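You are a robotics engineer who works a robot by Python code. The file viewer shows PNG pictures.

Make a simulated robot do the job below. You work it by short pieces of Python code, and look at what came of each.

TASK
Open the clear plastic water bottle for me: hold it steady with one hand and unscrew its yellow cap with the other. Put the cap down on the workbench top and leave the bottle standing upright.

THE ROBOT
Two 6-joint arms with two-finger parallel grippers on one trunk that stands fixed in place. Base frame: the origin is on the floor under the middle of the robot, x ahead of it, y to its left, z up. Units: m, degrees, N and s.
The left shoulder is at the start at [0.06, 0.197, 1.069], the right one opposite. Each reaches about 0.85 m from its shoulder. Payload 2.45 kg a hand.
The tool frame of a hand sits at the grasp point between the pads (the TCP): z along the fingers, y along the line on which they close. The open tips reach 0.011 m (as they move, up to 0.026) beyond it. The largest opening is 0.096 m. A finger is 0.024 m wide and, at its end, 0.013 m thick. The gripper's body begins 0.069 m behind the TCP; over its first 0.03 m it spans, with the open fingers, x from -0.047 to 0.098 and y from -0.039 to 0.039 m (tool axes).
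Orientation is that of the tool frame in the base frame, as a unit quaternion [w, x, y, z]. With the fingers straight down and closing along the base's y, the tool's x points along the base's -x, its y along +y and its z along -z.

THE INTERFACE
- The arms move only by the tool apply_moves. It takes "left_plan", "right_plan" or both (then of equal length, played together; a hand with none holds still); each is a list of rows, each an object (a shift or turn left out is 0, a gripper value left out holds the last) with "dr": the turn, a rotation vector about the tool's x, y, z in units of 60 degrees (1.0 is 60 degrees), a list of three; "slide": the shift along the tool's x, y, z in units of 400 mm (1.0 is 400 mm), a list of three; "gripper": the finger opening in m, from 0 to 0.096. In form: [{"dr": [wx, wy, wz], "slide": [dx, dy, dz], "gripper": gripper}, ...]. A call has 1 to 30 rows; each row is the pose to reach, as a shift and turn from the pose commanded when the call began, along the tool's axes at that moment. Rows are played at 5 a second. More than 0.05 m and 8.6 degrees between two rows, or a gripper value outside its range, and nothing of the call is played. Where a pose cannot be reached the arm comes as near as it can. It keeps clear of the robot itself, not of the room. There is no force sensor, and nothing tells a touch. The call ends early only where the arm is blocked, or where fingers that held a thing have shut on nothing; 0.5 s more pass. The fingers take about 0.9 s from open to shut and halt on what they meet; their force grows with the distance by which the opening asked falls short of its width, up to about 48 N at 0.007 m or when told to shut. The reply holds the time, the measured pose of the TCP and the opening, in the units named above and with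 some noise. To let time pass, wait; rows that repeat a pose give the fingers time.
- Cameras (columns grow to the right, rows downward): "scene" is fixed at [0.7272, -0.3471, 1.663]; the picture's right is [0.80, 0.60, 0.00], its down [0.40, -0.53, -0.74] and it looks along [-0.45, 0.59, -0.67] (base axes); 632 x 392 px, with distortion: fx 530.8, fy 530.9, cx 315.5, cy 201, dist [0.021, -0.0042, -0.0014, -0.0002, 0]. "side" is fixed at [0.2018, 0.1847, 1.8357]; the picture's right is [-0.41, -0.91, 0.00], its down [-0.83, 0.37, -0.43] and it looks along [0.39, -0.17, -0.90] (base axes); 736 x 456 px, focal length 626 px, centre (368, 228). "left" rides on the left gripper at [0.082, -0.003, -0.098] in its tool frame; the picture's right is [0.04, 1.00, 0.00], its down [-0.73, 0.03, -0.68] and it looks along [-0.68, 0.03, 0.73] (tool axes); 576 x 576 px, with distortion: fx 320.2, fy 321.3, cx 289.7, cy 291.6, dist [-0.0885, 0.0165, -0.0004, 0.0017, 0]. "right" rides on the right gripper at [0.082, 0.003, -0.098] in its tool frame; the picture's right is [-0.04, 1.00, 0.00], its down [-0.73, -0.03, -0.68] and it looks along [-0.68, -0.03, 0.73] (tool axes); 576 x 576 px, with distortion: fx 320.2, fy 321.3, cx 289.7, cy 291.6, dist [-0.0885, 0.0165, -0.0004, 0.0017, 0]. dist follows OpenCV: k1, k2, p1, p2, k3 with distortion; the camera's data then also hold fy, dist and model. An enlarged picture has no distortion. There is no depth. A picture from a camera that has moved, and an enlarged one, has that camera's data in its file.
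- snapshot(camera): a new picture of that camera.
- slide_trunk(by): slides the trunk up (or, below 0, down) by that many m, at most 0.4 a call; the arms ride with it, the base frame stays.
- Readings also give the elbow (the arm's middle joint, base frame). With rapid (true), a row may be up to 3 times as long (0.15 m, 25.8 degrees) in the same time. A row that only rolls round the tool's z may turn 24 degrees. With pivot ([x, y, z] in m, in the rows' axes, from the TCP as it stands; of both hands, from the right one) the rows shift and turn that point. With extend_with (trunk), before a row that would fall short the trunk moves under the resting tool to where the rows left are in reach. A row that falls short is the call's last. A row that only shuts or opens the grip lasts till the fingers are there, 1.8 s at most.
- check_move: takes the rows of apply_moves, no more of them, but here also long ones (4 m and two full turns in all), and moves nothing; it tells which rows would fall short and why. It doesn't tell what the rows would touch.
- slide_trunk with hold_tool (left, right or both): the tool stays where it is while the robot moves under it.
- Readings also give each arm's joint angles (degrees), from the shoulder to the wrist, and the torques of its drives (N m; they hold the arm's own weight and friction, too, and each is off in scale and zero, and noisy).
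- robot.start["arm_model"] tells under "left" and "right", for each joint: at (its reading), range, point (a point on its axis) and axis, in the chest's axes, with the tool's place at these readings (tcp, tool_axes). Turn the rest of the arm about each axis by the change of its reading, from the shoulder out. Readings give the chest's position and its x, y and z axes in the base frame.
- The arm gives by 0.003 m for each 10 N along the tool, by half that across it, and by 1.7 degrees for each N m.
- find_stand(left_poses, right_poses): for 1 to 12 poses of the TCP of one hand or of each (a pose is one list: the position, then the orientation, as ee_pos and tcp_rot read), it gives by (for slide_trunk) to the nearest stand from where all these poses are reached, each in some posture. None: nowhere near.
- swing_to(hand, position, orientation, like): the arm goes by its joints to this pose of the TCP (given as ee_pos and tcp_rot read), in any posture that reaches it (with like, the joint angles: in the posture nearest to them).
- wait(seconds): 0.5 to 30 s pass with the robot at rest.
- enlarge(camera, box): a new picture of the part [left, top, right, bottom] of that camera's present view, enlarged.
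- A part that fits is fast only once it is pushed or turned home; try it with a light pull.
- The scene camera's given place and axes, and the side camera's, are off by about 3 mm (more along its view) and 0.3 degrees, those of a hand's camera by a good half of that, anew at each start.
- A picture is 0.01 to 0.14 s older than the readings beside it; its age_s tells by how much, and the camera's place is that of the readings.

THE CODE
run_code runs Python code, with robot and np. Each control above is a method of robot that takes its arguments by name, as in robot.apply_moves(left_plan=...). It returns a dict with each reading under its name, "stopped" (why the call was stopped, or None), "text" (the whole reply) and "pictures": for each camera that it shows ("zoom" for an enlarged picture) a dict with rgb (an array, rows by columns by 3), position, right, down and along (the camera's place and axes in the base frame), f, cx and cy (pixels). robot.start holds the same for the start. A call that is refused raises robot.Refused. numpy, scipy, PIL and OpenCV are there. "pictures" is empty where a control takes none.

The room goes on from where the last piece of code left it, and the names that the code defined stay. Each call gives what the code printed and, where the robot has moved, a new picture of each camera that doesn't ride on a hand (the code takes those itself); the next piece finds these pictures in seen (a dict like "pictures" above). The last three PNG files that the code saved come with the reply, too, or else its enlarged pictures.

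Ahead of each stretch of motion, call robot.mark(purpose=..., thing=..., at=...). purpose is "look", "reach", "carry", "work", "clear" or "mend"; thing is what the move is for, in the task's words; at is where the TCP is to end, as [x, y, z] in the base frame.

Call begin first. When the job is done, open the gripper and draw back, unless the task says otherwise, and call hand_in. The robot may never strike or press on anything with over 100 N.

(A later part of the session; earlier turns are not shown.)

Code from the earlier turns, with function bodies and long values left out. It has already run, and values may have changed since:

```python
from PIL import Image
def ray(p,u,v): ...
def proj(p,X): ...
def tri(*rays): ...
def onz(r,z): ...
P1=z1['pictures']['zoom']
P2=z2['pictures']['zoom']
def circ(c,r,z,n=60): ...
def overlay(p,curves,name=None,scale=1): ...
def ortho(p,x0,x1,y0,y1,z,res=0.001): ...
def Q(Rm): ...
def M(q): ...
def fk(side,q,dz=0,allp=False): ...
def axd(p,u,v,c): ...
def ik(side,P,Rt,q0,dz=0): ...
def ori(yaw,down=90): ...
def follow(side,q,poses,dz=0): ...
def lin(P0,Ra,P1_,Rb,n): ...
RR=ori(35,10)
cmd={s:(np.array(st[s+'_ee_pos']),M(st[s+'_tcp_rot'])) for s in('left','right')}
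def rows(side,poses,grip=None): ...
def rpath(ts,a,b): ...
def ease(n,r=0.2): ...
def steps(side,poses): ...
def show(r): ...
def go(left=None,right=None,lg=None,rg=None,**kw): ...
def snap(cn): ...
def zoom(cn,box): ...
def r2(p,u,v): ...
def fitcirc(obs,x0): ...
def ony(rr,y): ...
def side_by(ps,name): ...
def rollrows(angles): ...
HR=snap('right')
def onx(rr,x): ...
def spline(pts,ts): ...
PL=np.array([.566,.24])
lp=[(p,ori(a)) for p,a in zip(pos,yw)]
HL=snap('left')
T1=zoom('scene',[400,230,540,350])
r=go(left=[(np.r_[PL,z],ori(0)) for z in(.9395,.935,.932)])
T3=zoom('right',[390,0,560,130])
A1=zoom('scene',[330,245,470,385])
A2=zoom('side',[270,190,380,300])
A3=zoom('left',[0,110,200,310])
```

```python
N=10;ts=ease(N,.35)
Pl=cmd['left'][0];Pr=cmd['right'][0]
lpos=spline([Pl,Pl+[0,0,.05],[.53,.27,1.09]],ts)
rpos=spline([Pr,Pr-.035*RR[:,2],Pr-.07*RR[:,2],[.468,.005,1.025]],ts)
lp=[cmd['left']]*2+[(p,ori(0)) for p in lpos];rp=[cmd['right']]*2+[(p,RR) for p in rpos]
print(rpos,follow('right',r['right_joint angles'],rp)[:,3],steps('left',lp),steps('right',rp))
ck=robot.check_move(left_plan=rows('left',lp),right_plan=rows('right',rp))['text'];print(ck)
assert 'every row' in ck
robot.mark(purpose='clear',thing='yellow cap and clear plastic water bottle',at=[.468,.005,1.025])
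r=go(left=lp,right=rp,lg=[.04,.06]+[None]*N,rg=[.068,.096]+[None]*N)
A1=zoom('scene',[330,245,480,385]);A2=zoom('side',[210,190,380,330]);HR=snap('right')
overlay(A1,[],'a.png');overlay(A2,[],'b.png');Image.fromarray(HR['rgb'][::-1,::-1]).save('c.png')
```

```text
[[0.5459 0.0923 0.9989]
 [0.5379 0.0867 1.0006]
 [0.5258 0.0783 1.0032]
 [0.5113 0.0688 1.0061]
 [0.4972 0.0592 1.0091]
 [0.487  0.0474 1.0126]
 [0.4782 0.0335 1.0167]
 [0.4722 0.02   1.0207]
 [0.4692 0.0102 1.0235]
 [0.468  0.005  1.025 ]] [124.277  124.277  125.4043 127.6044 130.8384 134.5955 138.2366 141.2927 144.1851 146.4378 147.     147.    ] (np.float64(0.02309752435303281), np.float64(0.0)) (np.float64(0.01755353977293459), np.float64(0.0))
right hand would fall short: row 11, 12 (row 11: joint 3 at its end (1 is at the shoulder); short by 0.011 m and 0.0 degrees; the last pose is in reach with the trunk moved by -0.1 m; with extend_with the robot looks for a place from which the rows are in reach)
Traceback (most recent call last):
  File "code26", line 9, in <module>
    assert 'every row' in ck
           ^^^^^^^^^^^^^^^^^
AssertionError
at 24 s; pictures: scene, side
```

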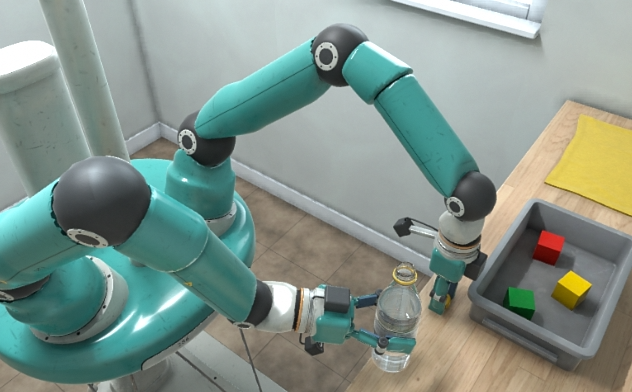

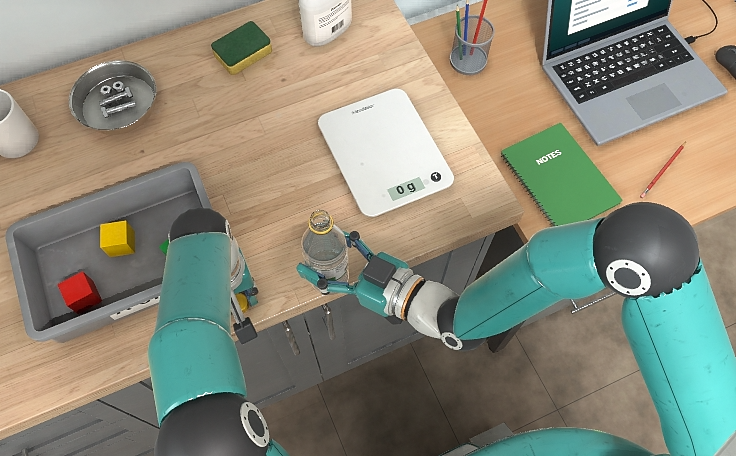

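```python
RE=[.468,.028,1.03]
rpos=spline([Pr,Pr-.035*RR[:,2],Pr-.065*RR[:,2],RE],ts)
dn=10+20*np.clip((ts-.3)/.7,0,1)
rp=[cmd['right']]*2+[(p,ori(35,d)) for p,d in zip(rpos,dn)]
print(follow('right',r['right_joint angles'],rp)[-1],steps('right',rp))
ck=robot.check_move(left_plan=rows('left',lp),right_plan=rows('right',rp))['text'];print(ck)
assert 'every row' in ck
robot.mark(purpose='clear',thing='yellow cap and clear plastic water bottle',at=RE)
r=go(left=lp,right=rp,lg=[.04,.06]+[None]*N,rg=[.068,.096]+[None]*N)
A1=zoom('scene',[330,245,480,385]);A2=zoom('side',[210,190,380,330]);HR=snap('right');HL=snap('left')
overlay(A1,[],'a.png');overlay(A2,[],'b.png');Image.fromarray(np.hstack([HR['rgb'][::-1,::-1],HL['rgb'][::-1,::-1]])).save('c.png')
```

```text
[-27.9608  24.0406   0.     139.3616   7.4391 -33.7063 -24.1933   0.    ] (np.float64(0.015183371678504825), np.float64(3.824186834471993))
every row is in reach
stopped: None
time: 28.9
left_ee_pos: [0.5286, 0.2705, 1.0923]
left_tcp_rot: [-0.002, 0.001, 1.0, 0.0]
left_opening: 0.0604
left_joint angles: [-1.9, 27.0, 0.0, 75.2, -20.4, 79.4, 5.9]
left_joint torques: [-4.86, -13.42, 1.62, -6.76, 0.11, -0.07, 0.38]
left_elbow: [0.2438, 0.2867, 1.3372]
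right_ee_pos: [0.4675, 0.0282, 1.0329]
right_tcp_rot: [0.477, -0.26, 0.826, 0.151]
right_opening: 0.0955
right_joint angles: [-28.2, 23.2, 0.0, 139.4, 7.9, -32.9, -24.5]
right_joint torques: [-2.04, -8.87, -0.58, -4.74, -0.4, -1.38, 0.12]
right_elbow: [0.2036, -0.2247, 1.3687]
left joints allow a turn about the tool's z of: [170.0, -160.0]
right joints allow a turn about the tool's z of: [190.0, -140.0]
trunk travel left (down, up): [-0.544, 0.046]
chest position: [0.0005, 0.0009, 1.0667]
chest axes: [[1.0, 0.0, -0.0006], [0.0, 1.0, 0.0], [0.0006, 0.0, 1.0]]
at 29 s; pictures: scene, side, a.png, b.png, c.png
```

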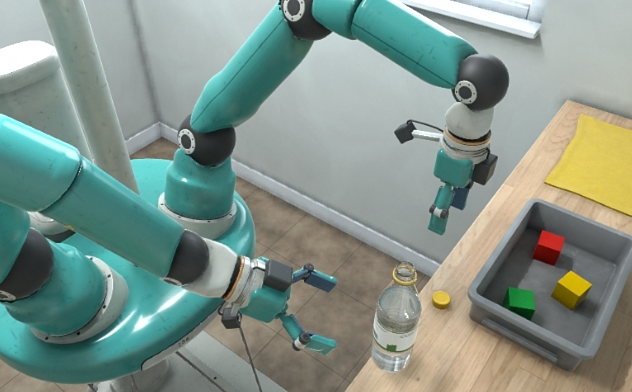

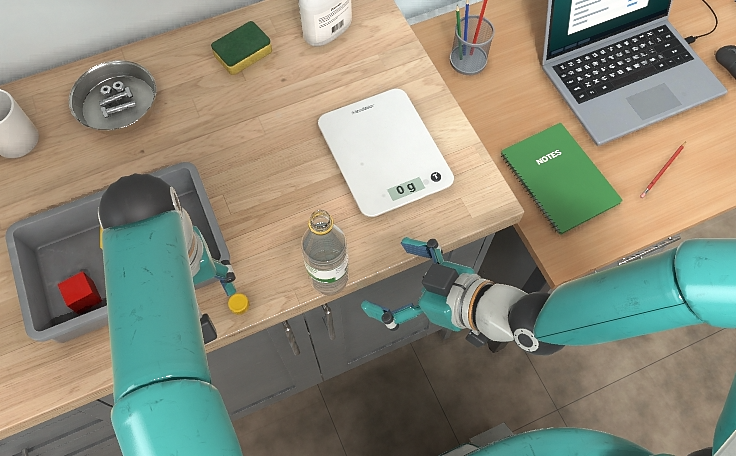

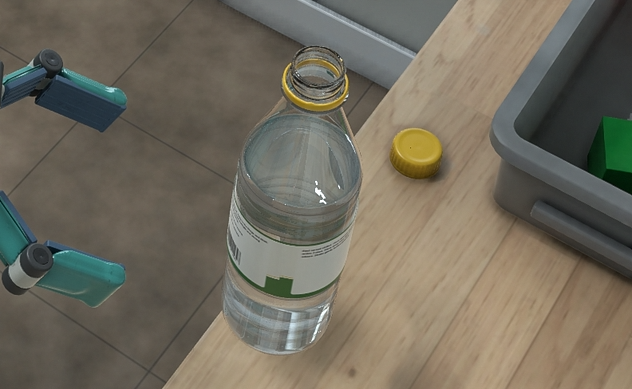

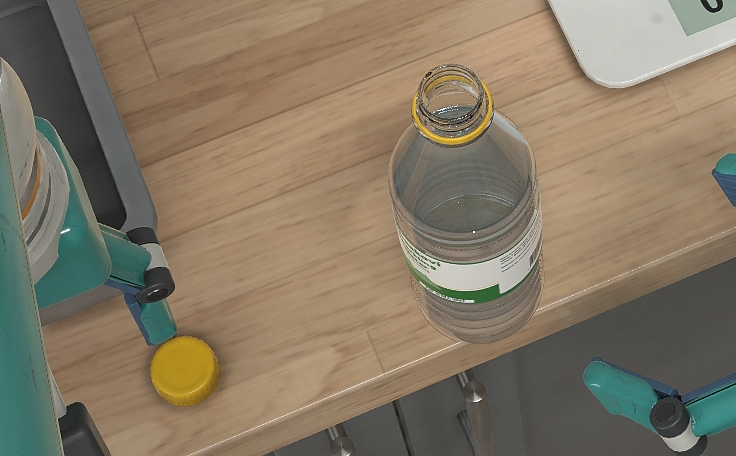

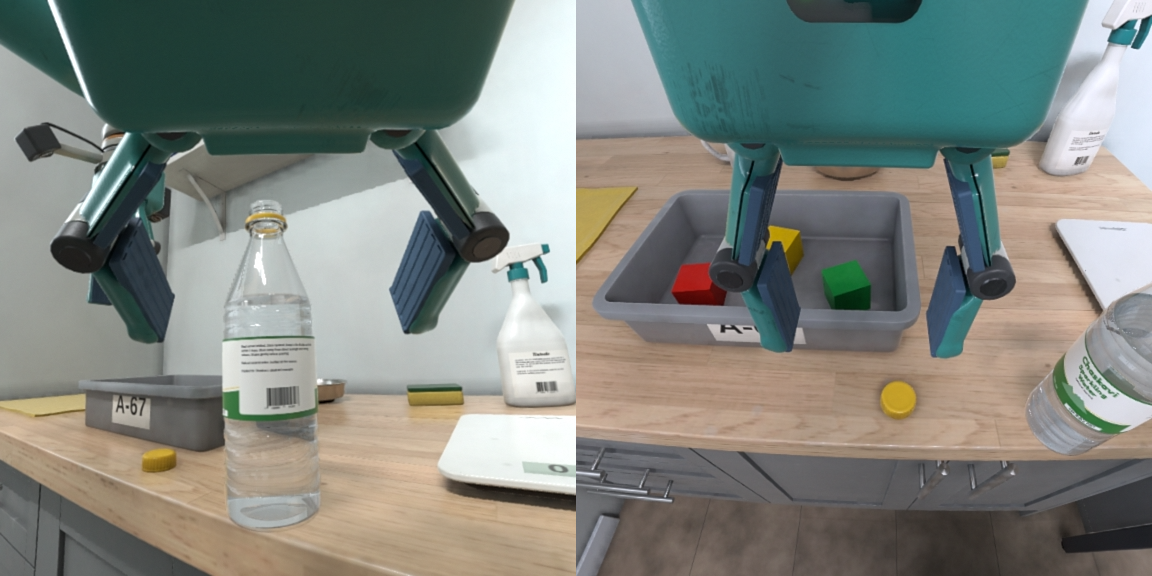

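Request:
hand_in()

```text
Handed in.
```

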